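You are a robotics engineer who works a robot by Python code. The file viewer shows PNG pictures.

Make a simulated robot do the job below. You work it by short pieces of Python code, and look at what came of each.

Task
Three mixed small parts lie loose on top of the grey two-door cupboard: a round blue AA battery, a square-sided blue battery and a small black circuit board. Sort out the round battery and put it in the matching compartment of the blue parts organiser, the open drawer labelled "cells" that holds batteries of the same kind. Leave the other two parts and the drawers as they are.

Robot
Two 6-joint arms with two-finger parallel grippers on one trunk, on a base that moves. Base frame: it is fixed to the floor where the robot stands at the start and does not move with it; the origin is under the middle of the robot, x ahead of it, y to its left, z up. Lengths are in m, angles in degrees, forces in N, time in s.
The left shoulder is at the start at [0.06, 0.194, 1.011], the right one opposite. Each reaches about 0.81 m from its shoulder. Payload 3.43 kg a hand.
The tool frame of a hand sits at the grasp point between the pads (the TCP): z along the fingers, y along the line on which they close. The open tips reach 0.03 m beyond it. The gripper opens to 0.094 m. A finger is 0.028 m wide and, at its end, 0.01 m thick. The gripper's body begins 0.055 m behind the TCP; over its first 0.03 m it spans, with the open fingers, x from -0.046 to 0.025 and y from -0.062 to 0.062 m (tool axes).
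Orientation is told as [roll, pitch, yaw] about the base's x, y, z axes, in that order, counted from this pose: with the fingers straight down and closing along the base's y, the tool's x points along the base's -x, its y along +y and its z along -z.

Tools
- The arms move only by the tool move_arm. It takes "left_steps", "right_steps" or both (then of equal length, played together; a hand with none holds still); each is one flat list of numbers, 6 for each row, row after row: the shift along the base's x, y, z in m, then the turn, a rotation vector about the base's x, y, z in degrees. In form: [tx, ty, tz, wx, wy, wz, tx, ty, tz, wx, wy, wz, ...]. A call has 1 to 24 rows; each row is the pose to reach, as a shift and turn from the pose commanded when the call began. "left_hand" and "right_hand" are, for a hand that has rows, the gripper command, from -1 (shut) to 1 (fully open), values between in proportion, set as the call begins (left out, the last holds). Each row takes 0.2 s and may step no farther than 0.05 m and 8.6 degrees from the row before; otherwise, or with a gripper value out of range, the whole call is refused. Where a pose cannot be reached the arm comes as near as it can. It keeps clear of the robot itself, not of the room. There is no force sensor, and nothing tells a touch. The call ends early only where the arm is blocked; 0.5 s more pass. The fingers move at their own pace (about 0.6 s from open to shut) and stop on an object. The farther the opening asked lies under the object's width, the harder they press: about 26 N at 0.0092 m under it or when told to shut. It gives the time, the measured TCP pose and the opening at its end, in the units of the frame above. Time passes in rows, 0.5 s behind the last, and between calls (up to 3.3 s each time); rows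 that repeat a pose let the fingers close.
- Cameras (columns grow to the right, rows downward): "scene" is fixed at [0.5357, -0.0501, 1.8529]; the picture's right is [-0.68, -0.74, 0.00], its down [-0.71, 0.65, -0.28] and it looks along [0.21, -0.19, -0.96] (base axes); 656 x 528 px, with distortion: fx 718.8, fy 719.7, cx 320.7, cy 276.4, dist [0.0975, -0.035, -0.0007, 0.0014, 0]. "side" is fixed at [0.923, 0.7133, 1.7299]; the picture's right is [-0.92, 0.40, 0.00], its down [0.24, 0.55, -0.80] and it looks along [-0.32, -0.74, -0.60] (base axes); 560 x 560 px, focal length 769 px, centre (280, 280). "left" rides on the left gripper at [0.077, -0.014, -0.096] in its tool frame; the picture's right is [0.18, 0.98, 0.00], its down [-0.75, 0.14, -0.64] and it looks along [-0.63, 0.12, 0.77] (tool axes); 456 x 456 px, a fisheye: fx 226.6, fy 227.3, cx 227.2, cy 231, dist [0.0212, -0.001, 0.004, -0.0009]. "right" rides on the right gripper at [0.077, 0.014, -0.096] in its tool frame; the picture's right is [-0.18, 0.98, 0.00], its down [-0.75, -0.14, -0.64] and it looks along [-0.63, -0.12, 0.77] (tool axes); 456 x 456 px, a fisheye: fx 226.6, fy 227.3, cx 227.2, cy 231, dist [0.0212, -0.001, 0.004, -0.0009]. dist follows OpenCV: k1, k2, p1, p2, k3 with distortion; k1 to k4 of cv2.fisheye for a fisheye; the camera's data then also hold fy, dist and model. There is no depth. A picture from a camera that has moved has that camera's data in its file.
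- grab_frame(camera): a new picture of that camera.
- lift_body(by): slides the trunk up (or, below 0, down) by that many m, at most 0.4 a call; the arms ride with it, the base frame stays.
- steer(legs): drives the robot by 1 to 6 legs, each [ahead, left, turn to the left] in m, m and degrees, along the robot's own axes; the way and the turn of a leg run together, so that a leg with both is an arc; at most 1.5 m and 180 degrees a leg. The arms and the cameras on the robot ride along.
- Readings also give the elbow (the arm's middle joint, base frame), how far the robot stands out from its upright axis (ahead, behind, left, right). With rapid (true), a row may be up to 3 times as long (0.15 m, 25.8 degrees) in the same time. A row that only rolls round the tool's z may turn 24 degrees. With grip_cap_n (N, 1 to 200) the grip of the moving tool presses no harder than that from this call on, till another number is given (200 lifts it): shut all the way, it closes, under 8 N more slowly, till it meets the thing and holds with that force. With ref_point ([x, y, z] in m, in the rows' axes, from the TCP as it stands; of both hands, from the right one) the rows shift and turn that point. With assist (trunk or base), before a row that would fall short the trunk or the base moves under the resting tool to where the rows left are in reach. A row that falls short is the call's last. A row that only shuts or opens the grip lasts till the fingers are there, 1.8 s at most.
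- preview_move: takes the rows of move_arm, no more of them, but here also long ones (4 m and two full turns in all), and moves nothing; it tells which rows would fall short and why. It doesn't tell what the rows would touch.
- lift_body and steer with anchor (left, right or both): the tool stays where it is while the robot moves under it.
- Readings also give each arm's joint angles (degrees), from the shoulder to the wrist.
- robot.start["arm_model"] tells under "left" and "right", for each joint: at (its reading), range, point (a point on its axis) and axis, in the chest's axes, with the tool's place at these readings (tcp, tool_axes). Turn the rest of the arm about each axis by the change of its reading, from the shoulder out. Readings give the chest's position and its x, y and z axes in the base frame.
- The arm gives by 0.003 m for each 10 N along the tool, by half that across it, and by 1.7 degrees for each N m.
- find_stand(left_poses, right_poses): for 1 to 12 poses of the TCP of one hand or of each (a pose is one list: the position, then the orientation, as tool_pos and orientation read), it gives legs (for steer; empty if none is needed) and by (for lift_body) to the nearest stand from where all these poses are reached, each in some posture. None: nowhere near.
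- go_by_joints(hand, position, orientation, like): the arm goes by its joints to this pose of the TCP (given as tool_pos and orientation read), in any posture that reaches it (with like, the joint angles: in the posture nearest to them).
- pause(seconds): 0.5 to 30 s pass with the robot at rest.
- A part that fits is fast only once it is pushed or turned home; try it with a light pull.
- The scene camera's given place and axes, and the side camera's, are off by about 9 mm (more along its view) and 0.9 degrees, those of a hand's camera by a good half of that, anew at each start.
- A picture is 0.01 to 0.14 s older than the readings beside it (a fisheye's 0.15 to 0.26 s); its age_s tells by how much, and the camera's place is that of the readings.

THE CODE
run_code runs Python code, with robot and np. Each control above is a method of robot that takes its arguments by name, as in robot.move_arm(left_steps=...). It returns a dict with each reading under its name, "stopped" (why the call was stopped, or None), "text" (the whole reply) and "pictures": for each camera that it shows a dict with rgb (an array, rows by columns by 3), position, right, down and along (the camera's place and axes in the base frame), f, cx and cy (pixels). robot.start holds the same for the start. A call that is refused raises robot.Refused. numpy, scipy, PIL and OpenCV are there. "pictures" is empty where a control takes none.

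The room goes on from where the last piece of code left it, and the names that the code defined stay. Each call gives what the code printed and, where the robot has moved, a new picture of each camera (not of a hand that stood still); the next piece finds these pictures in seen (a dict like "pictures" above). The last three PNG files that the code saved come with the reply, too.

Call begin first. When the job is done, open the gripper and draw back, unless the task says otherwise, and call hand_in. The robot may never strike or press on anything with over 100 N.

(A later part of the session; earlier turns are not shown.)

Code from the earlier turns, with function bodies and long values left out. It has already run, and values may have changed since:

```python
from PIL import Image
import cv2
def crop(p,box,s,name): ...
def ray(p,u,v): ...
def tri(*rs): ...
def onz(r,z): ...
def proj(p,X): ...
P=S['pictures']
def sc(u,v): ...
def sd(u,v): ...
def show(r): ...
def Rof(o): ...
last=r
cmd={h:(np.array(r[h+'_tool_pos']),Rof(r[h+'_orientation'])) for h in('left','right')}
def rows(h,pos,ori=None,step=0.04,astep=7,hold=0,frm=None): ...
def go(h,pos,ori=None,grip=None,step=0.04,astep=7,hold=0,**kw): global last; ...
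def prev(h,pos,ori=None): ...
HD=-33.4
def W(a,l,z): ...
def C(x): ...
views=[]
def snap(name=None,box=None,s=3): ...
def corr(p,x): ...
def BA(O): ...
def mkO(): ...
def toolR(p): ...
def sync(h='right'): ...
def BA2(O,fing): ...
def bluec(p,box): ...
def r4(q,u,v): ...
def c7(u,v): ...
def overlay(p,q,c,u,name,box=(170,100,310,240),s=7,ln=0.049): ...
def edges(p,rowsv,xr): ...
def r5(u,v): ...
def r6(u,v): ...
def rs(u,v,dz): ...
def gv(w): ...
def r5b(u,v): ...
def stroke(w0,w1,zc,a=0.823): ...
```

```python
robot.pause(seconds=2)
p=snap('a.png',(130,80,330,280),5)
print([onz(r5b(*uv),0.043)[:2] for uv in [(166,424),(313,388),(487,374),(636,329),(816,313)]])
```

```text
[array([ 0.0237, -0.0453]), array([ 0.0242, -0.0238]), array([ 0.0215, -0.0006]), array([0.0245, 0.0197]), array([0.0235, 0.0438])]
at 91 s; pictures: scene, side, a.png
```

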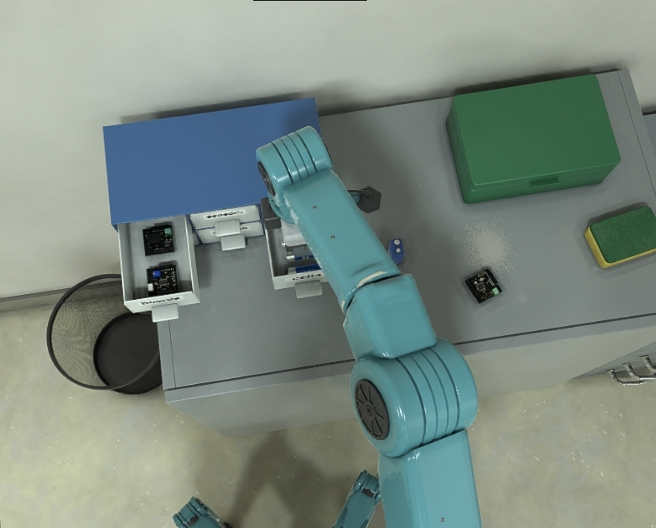

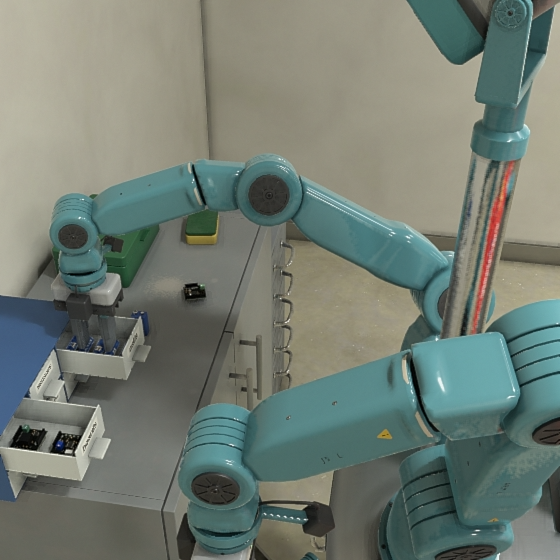

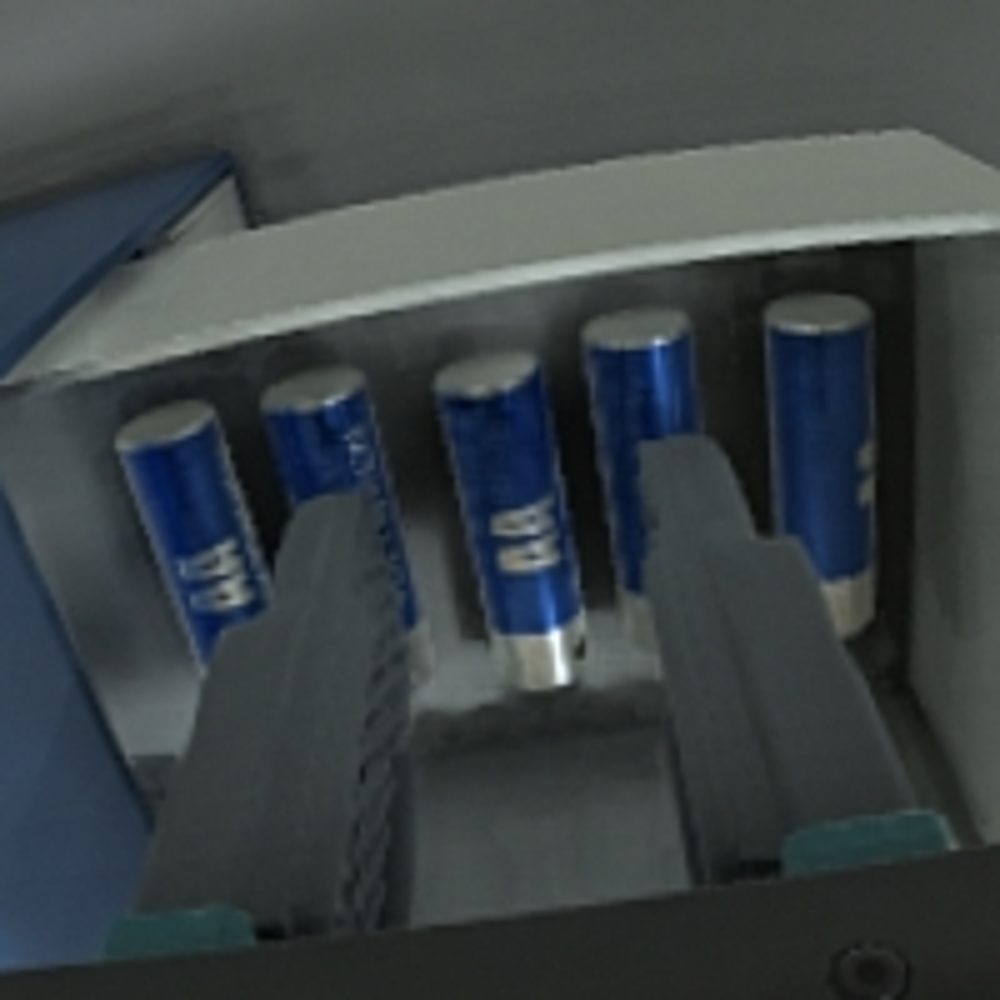

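```python
def shift(p0,p1,box,s=8,m=5):
    g0=cv2.cvtColor(p0['rgb'],cv2.COLOR_RGB2GRAY).astype(np.float32);g1=cv2.cvtColor(p1['rgb'],cv2.COLOR_RGB2GRAY).astype(np.float32)
    x0,y0,x1,y1=box
    T=cv2.resize(g0[y0:y1,x0:x1],None,fx=s,fy=s,interpolation=cv2.INTER_CUBIC)
    I=cv2.resize(g1[y0-m:y1+m,x0-m:x1+m],None,fx=s,fy=s,interpolation=cv2.INTER_CUBIC)
    r=cv2.matchTemplate(I,T,cv2.TM_CCOEFF_NORMED);_,mx,_,loc=cv2.minMaxLoc(r)
    return np.array(loc)/s-m,round(mx,2)
def check():
    sc_=robot.grab_frame(camera='scene')['pictures']['scene'];sd_=robot.grab_frame(camera='side')['pictures']['side']
    for nm,box in dict(cells_front=(266,278,312,303),boards=(118,285,205,325),org=(98,118,135,160),v9=(383,228,410,268),board=(462,264,506,308)).items(): print('scene',nm,*shift(P['scene'],sc_,box))
    for nm,box in dict(cells_front=(110,360,138,384),boards=(70,420,116,484)).items(): print('side',nm,*shift(P['side'],sd_,box))
    return sc_,sd_
sc_,sd_=check()
a=Image.fromarray(P['scene']['rgb']).crop((240,180,360,310)).resize((720,780),Image.BICUBIC);b=Image.fromarray(sc_['rgb']).crop((240,180,360,310)).resize((720,780),Image.BICUBIC)
Image.fromarray(np.hstack([np.array(a),np.array(b)])).save('a.png')
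```

```text
scene cells_front [-0.25 -1.5 ] 0.82
scene boards [0. 0.] 1.0
scene org [0. 0.] 1.0
scene v9 [0.125 0.   ] 0.57
scene board [-0.125  0.   ] 0.97
side cells_front [-1.5  0. ] 0.94
side boards [0. 0.] 1.0
at 91 s; pictures: a.png
```

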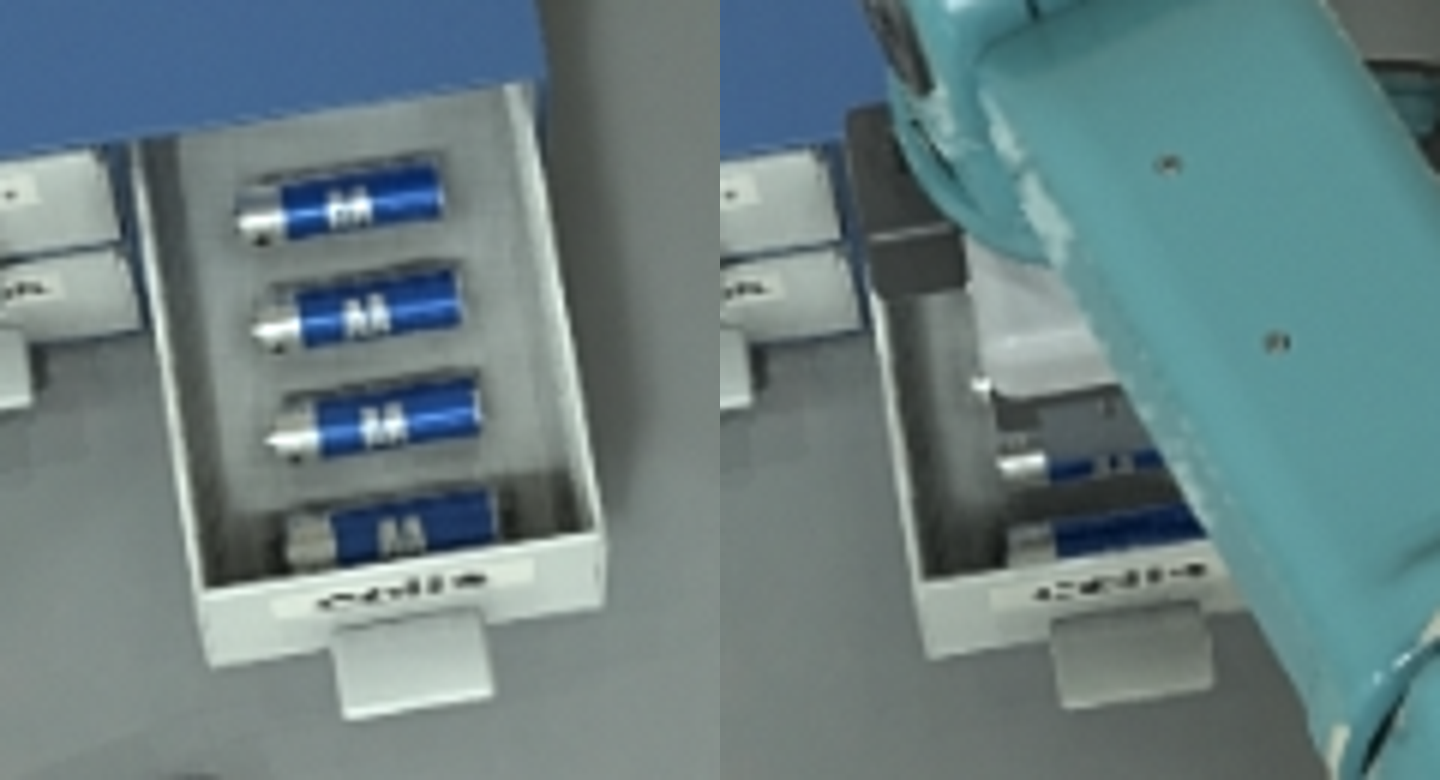

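```python
p=stroke(0.038,0.024,0.9096,a=0.825)
_=check()
```

```text
right [0.816, -0.26, 0.9191] [0.0, 0.0, 56.6] open 0.0376 stopped None joints [-11.2, 57.4, 0.0, 52.3, -20.3, 75.3, -72.9]
right [0.8166, -0.2617, 0.913] [-0.1, 0.0, 56.6] open 0.0376 stopped None joints [-10.9, 57.9, 0.0, 52.5, -20.4, 74.4, -72.9]
right [0.8163, -0.2616, 0.9128] [-0.2, 0.0, 56.6] open 0.024 stopped None joints [-11.0, 57.6, 0.0, 53.1, -20.5, 74.1, -72.7]
right [0.8148, -0.2635, 0.9135] [-0.1, 0.0, 56.6] open 0.024 stopped None joints [-10.9, 57.5, 0.0, 53.0, -20.5, 74.3, -72.8]
right [0.8132, -0.2617, 0.9196] [0.0, 0.0, 56.6] open 0.024 stopped None joints [-11.2, 56.7, 0.0, 53.6, -20.4, 74.6, -72.6]
scene cells_front [-0.625 -1.875] 0.84
scene boards [0. 0.] 1.0
scene org [0. 0.] 1.0
scene v9 [0.25 0.  ] 0.55
scene board [-0.125  0.   ] 0.97
side cells_front [-1.875 -0.125] 0.94
side boards [0. 0.] 1.0
at 99 s; pictures: scene, right, side, c.png, b.png, a.png
```

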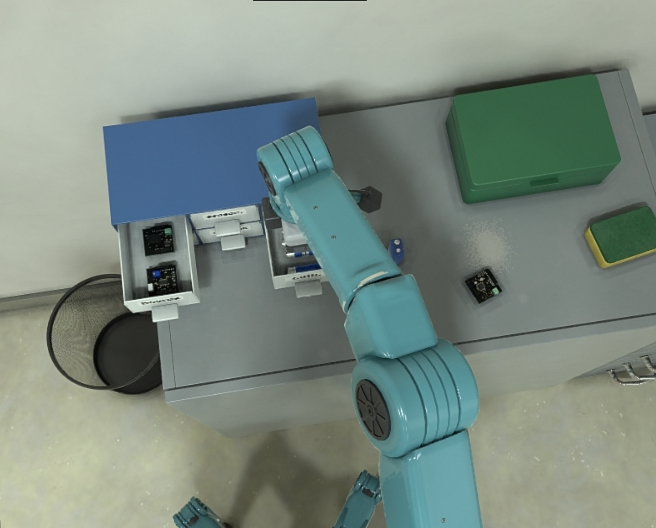

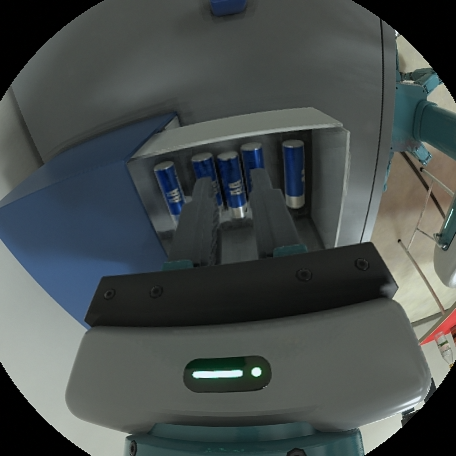

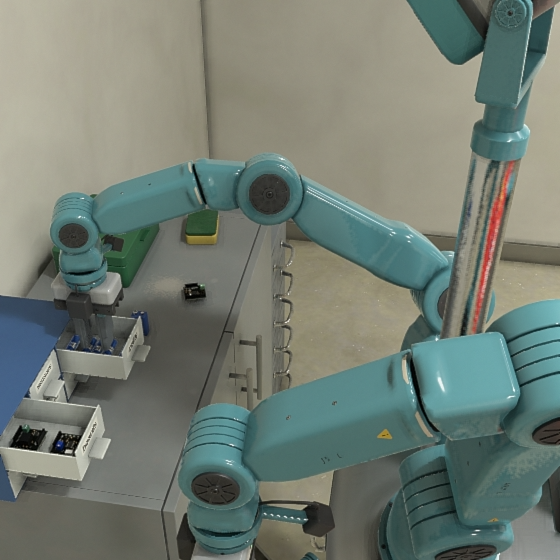

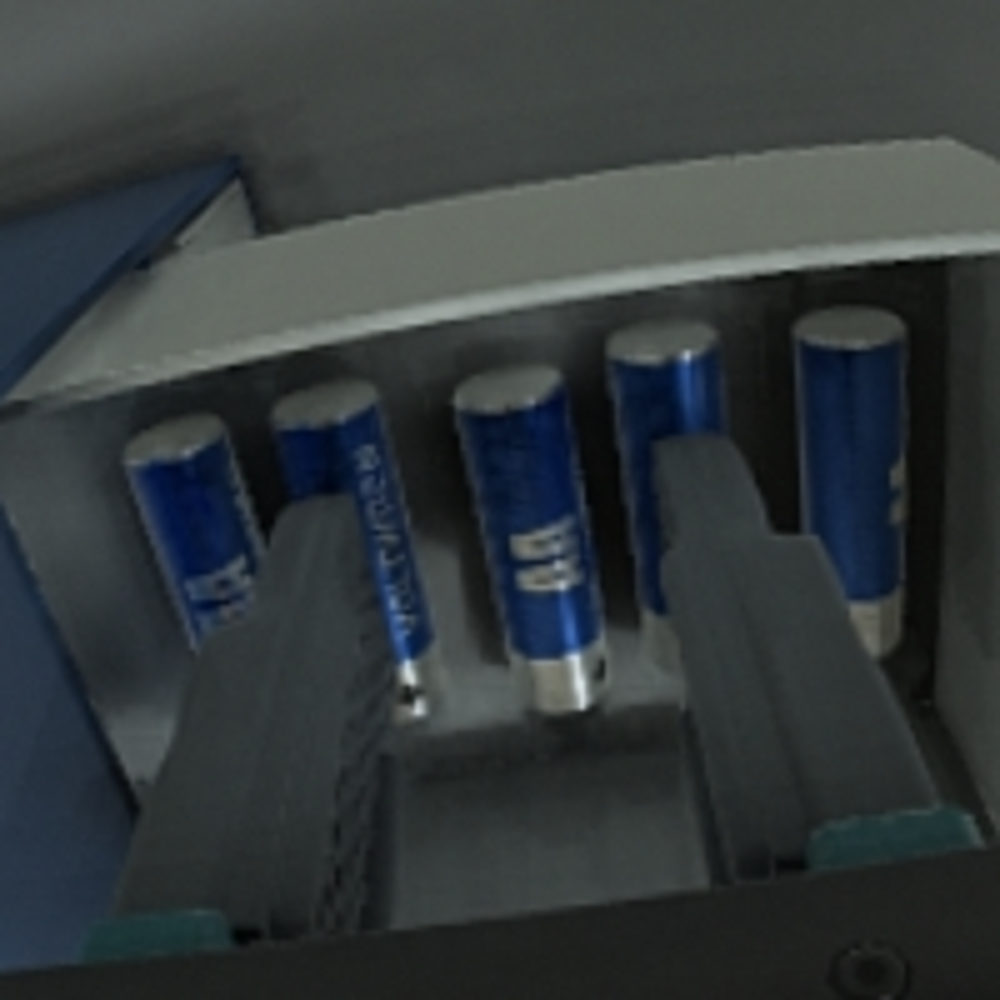

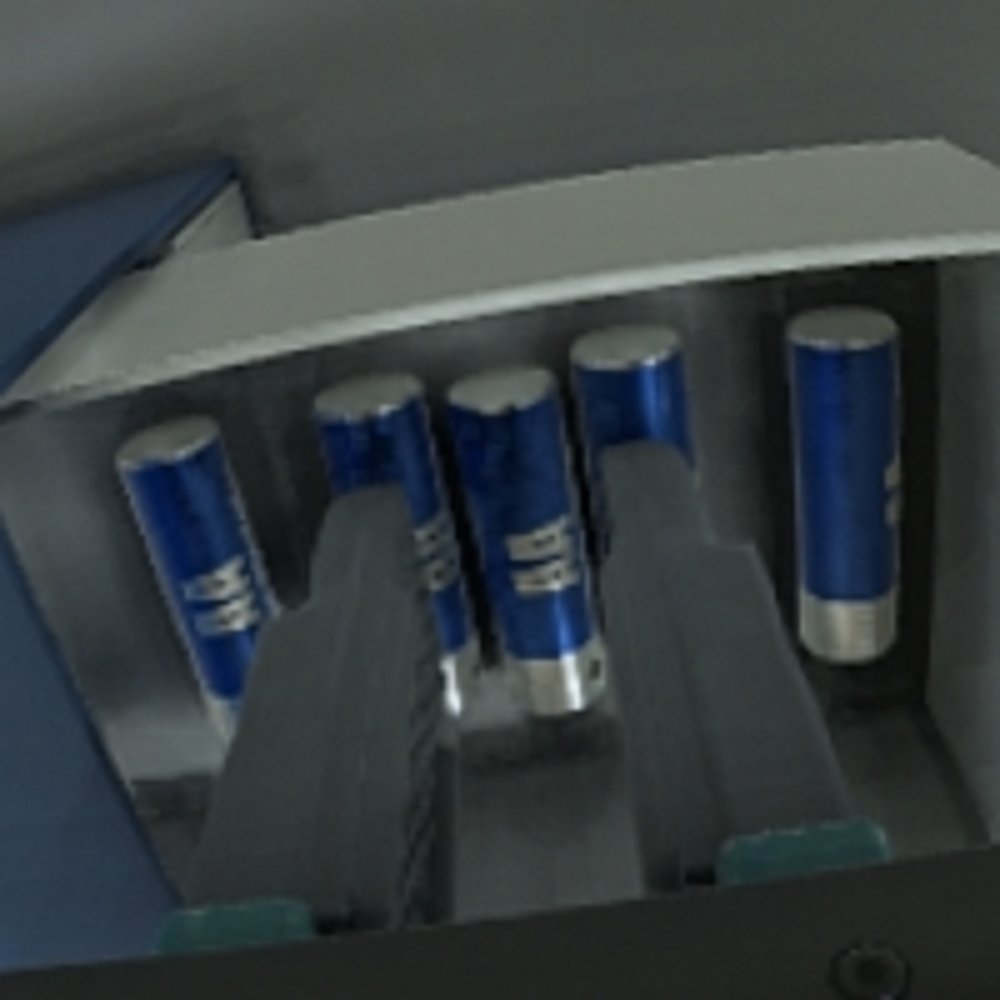

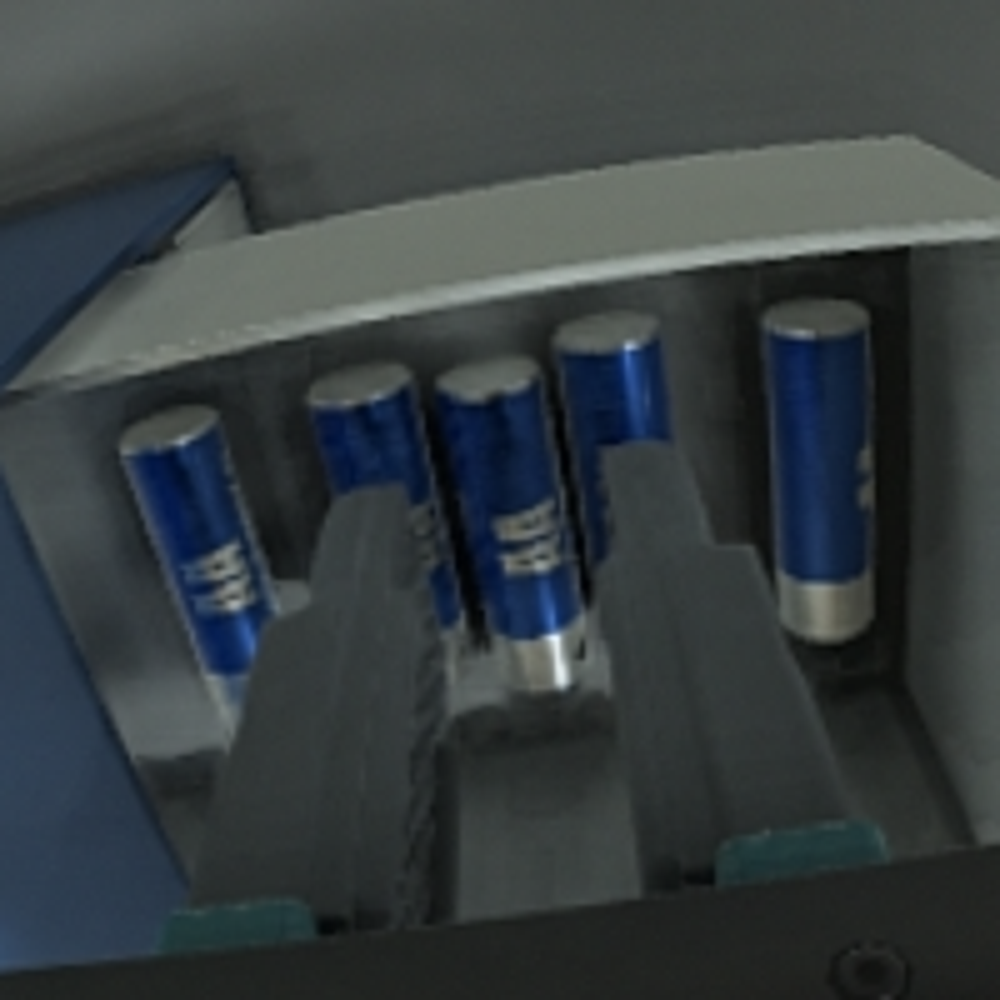

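```python
go('right',W(0.823,0.230,0.985),step=0.01,hold=1)
sync()
go('right',views[2]['tcp'],grip=1,step=0.02,hold=4)
p=snap()
def pair(p0,p1,box,s,name):
    ims=[np.array(Image.fromarray(q['rgb']).crop(box).resize(((box[2]-box[0])*s,(box[3]-box[1])*s),Image.BICUBIC)) for q in(p0,p1)]
    Image.fromarray(np.vstack(ims)).save(name)
pair(views[2],p,(120,60,270,150),8,'a.png')
```

```text
right [0.8152, -0.2599, 0.9857] [0.0, 0.0, 56.6] open 0.024 stopped None joints [-13.6, 55.6, 0.0, 43.2, -19.5, 86.2, -74.4]
right [0.8117, -0.1973, 1.0115] [0.4, 0.0, 56.5] open 0.0941 stopped None joints [-20.1, 49.8, 0.0, 53.1, -18.7, 84.8, -66.9]
at 102 s; pictures: scene, right, side, a.png
```

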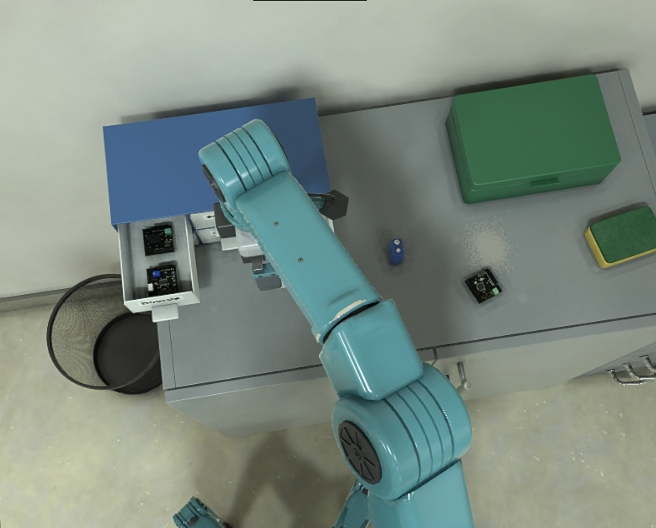

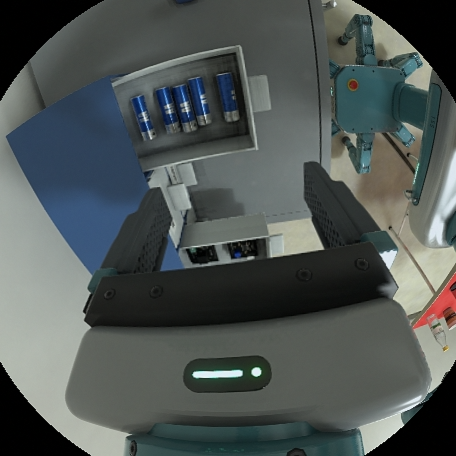

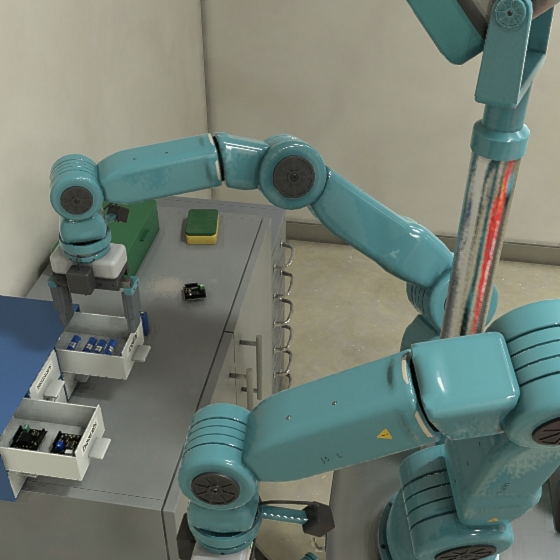

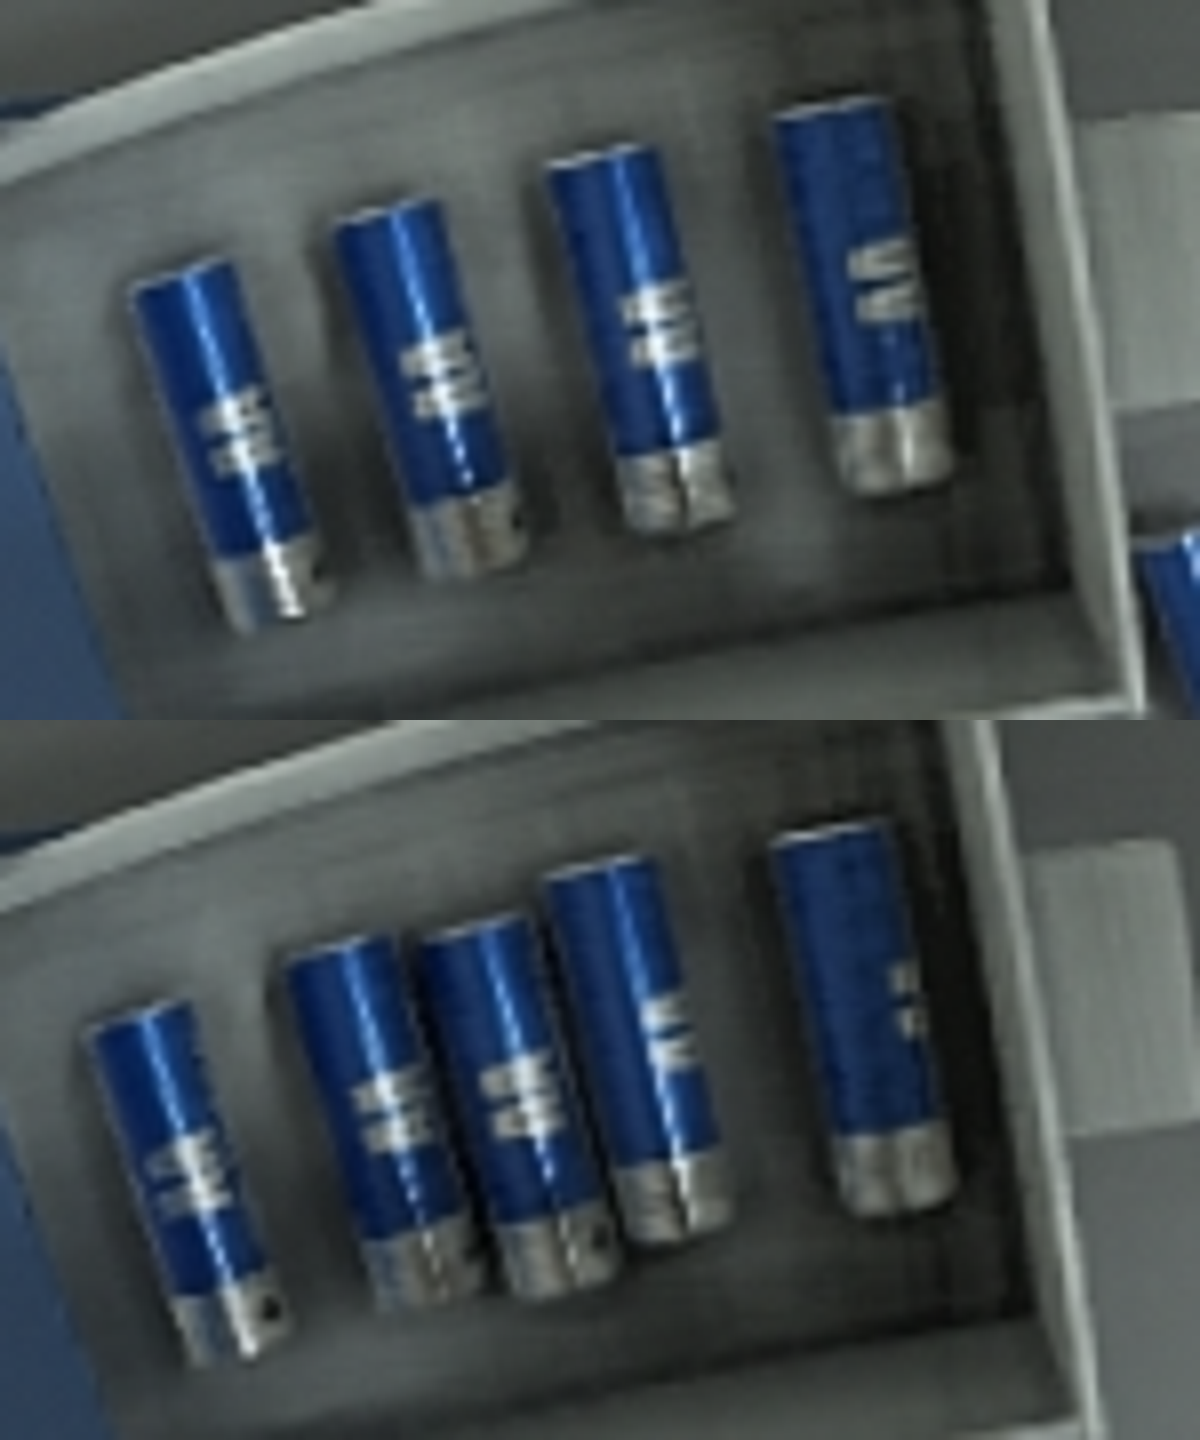

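```python
sync()
go('right',W(0.784,0.230,0.985),[-0.3,0,HD+90],grip=gv(0.001),step=0.02,hold=4)
cmd['right']=(cmd['right'][0],Rof(last['right_orientation']))
go('right',W(0.784,0.230,0.96),[0,0,HD+90],step=0.01,hold=2)
p=snap('a.png',(130,80,330,280),5)
crop(robot.grab_frame(camera='side')['pictures']['side'],(40,270,170,400),8,'b.png')
print(C(np.array(last['right_tool_pos'])))
```

```text
right [0.78, -0.2406, 0.9849] [0.1, 0.0, 56.4] open 0.0491 stopped None joints [-14.2, 45.0, 0.0, 63.8, -19.9, 77.0, -70.4]
right [0.7799, -0.241, 0.9614] [-0.3, 0.0, 56.8] open 0.0079 stopped None joints [-13.5, 45.7, 0.0, 67.5, -20.5, 72.5, -69.8]
[0.7838 0.2281 0.9614]
at 106 s; pictures: scene, right, side, a.png, b.png
```

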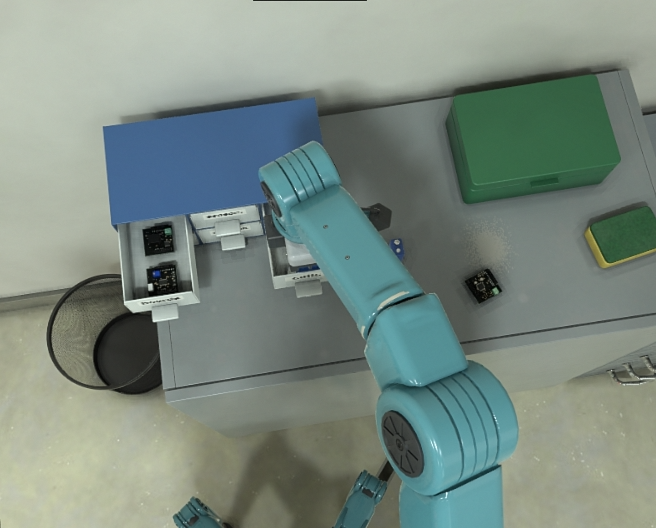

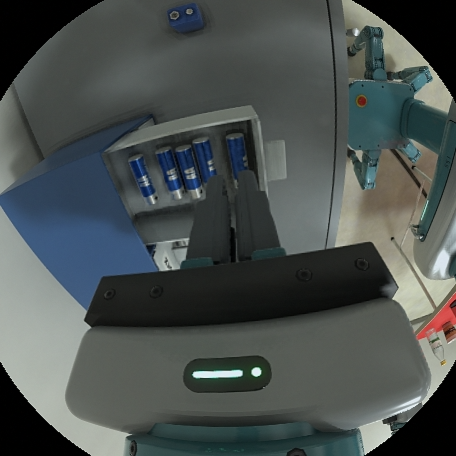

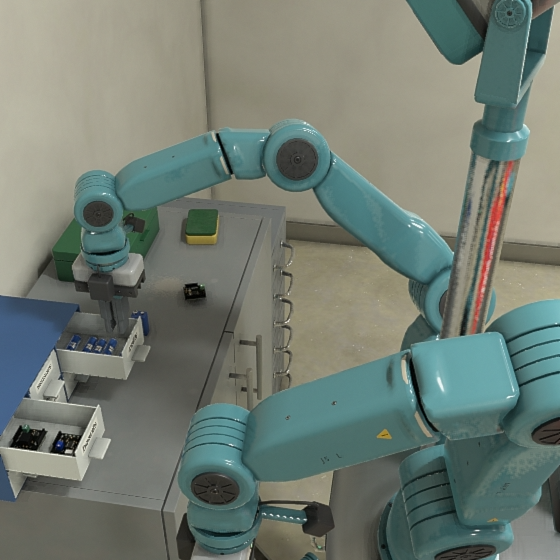

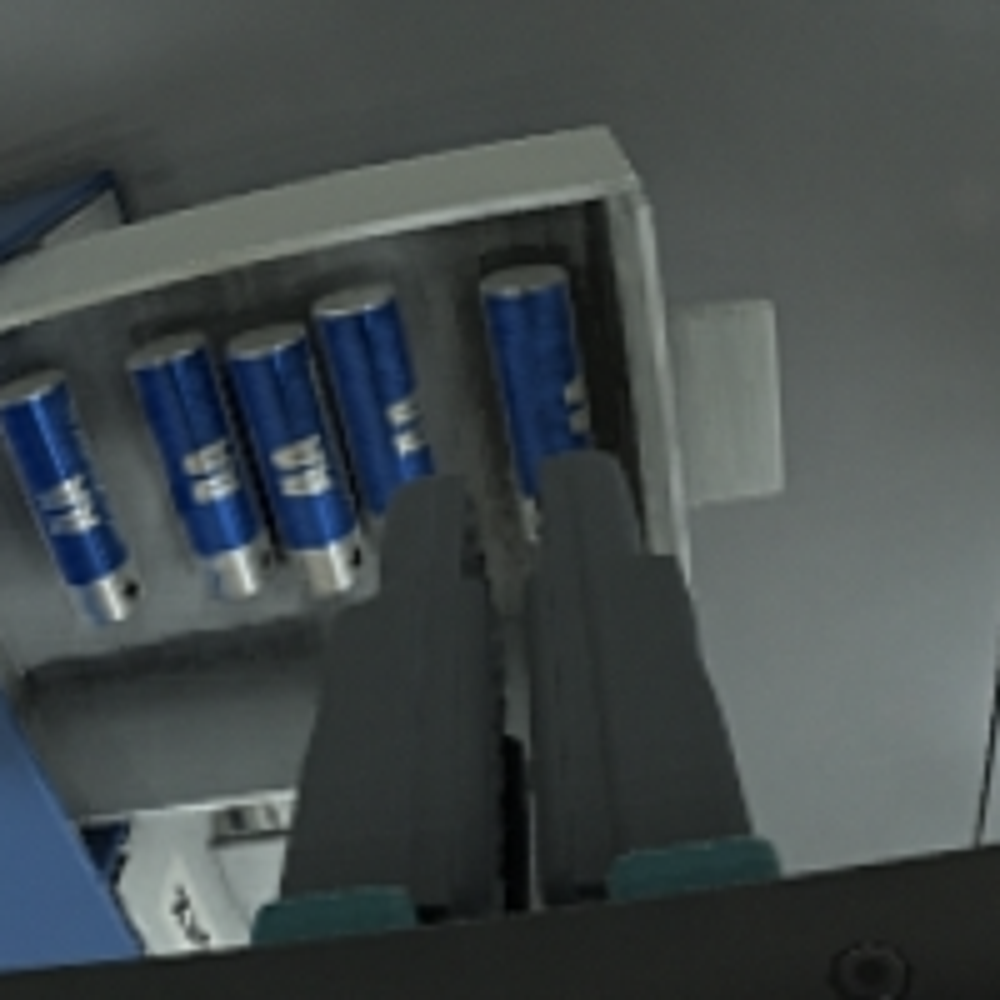

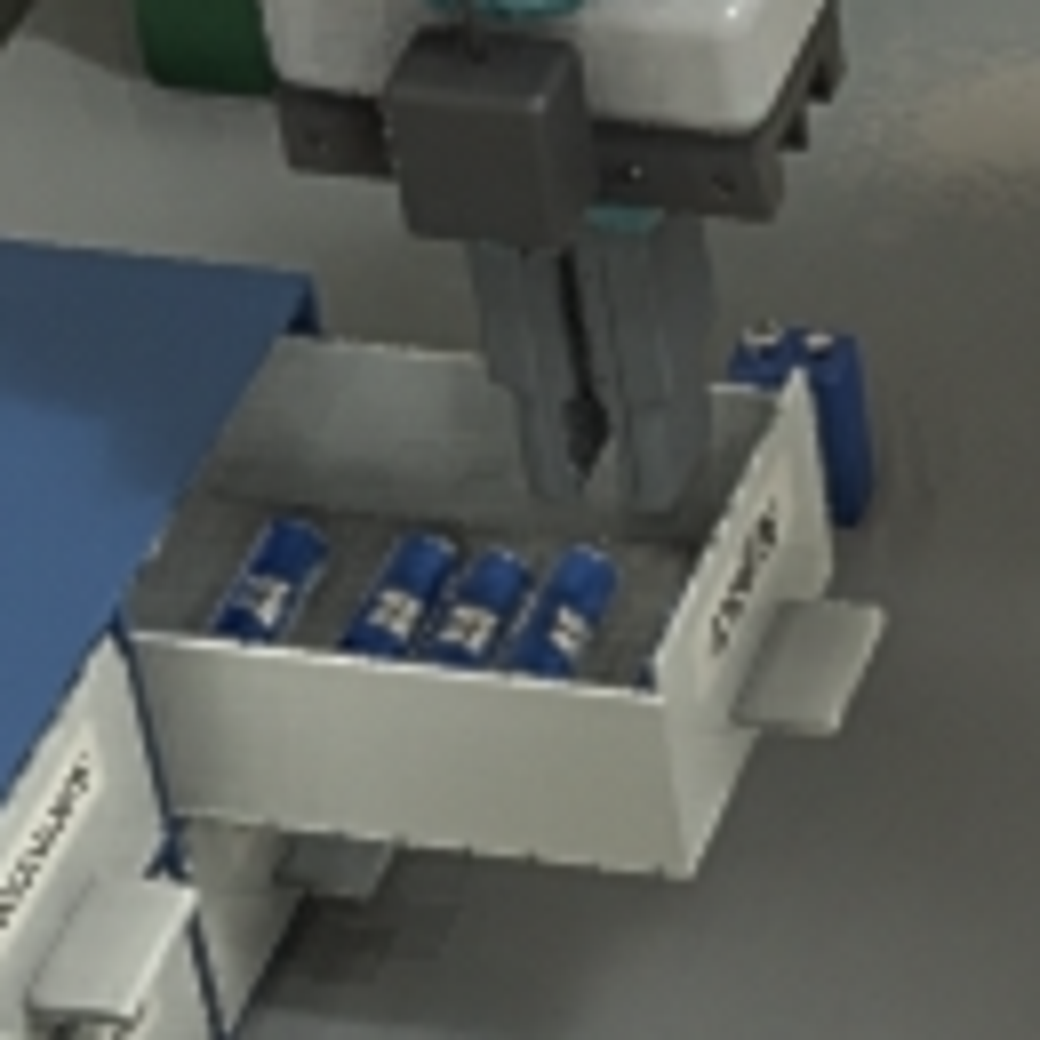

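```python
print([onz(r5b(*uv),0.085)[:2] for uv in [(166,351),(266,341),(355,301),(524,281)]])
print('wall inner rim',[onz(r5b(*uv),0.043)[:2] for uv in [(641,200),(677,540)]],'floor',onz(r5b(603,200),0.092))
go('right',W(0.785,0.231,0.96),hold=3)
go('right',W(0.785,0.231,0.919),step=0.005,hold=2)
p=snap('a.png',(130,80,330,280),5)
crop(robot.grab_frame(camera='side')['pictures']['side'],(40,270,170,400),8,'b.png')
print(C(np.array(last['right_tool_pos'])))
```

```text
[array([ 0.0224, -0.057 ]), array([ 0.0199, -0.0393]), array([ 0.0235, -0.0227]), array([0.0215, 0.0055])]
wall inner rim [array([0.0416, 0.0226]), array([-0.008 ,  0.0218])] floor [0.0316 0.0208 0.092 ]
right [0.7816, -0.2415, 0.9596] [-0.3, 0.0, 56.8] open 0.0004 stopped None joints [-13.6, 45.9, 0.0, 67.0, -20.5, 72.7, -69.8]
right [0.7818, -0.2408, 0.9186] [-0.2, 0.0, 56.8] open 0.0004 stopped None joints [-11.9, 48.0, 0.0, 71.0, -21.5, 66.6, -68.9]
[0.7852 0.2293 0.9186]
at 109 s; pictures: scene, right, side, a.png, b.png
```

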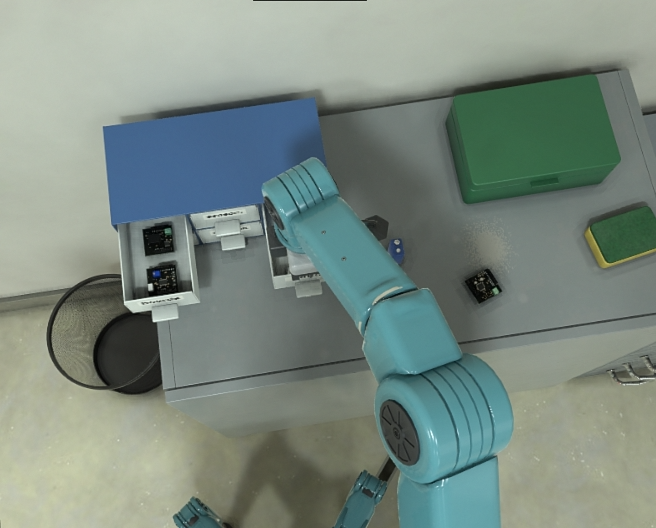

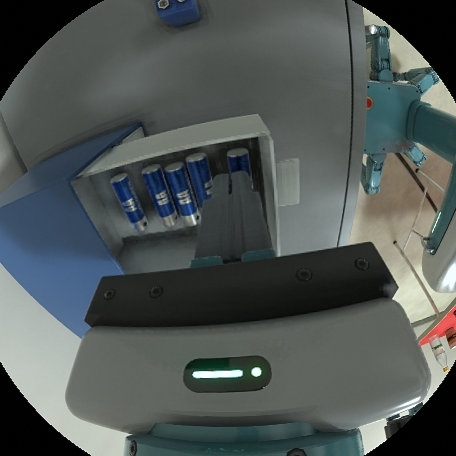

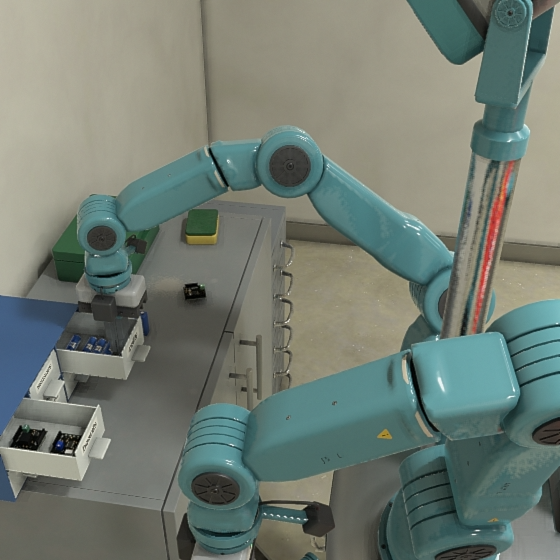

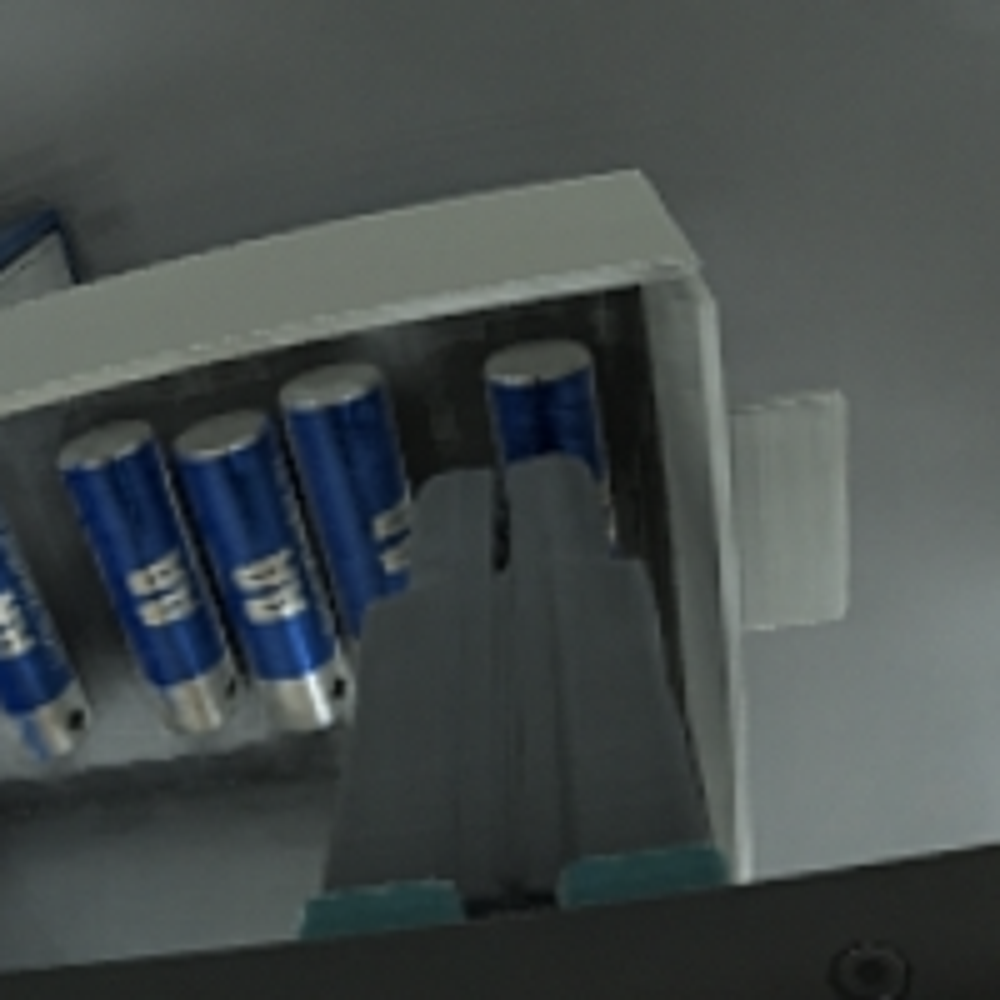

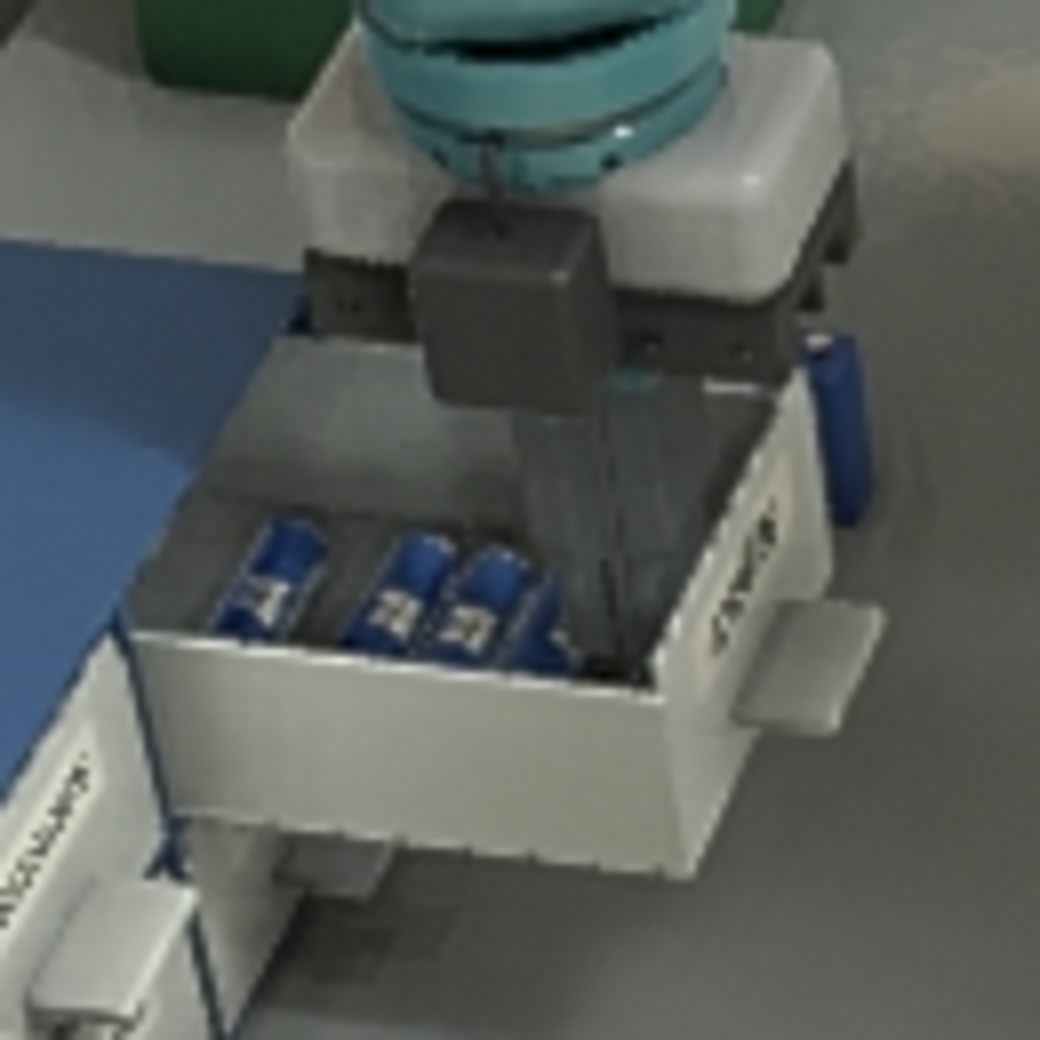

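```python
print(onz(r5b(538,362),0.0425))
go('right',W(0.7812,0.231,0.917),step=0.002,hold=2)
go('right',W(0.7812,0.231,0.9112),step=0.0015,hold=2)
snap('c.png',(130,80,330,280),5)
go('right',W(0.7887,0.231,0.9112),step=0.0008,hold=3)
snap('b.png',(130,80,330,280),5)
go('right',W(0.7887,0.231,0.9142),step=0.0003,hold=1)
go('right',W(0.7887,0.231,0.935),step=0.004,hold=3)
snap('a.png',(130,80,330,280),5)
_=check()
```

```text
[0.0222 0.0063 0.0425]
right [0.7786, -0.2385, 0.9181] [-0.3, 0.0, 56.8] open 0.0004 stopped None joints [-12.0, 47.5, 0.0, 72.4, -21.6, 65.7, -68.5]
right [0.7793, -0.2387, 0.9131] [-0.3, 0.0, 56.8] open 0.0005 stopped None joints [-11.8, 47.8, 0.0, 73.0, -21.8, 64.9, -68.3]
right [0.784, -0.2427, 0.913] [-0.3, 0.0, 56.8] open 0.0004 stopped None joints [-11.7, 49.2, 0.0, 70.0, -21.6, 66.3, -69.1]
right [0.7856, -0.2423, 0.9145] [-0.2, 0.0, 56.8] open 0.0004 stopped None joints [-11.7, 49.2, 0.0, 69.8, -21.5, 66.6, -69.1]
right [0.7845, -0.2422, 0.9354] [-0.3, 0.0, 56.8] open 0.0004 stopped None joints [-12.4, 47.9, 0.0, 68.1, -21.0, 69.5, -69.6]
scene cells_front [-0.625 -1.875] 0.83
scene boards [0. 0.] 1.0
scene org [0. 0.] 1.0
scene v9 [ 0.25  -0.125] 0.43
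scene board [-0.125  0.   ] 0.93
side cells_front [-2.    -0.125] 0.94
side boards [0. 0.] 1.0
at 119 s; pictures: scene, right, side, c.png, b.png, a.png
```

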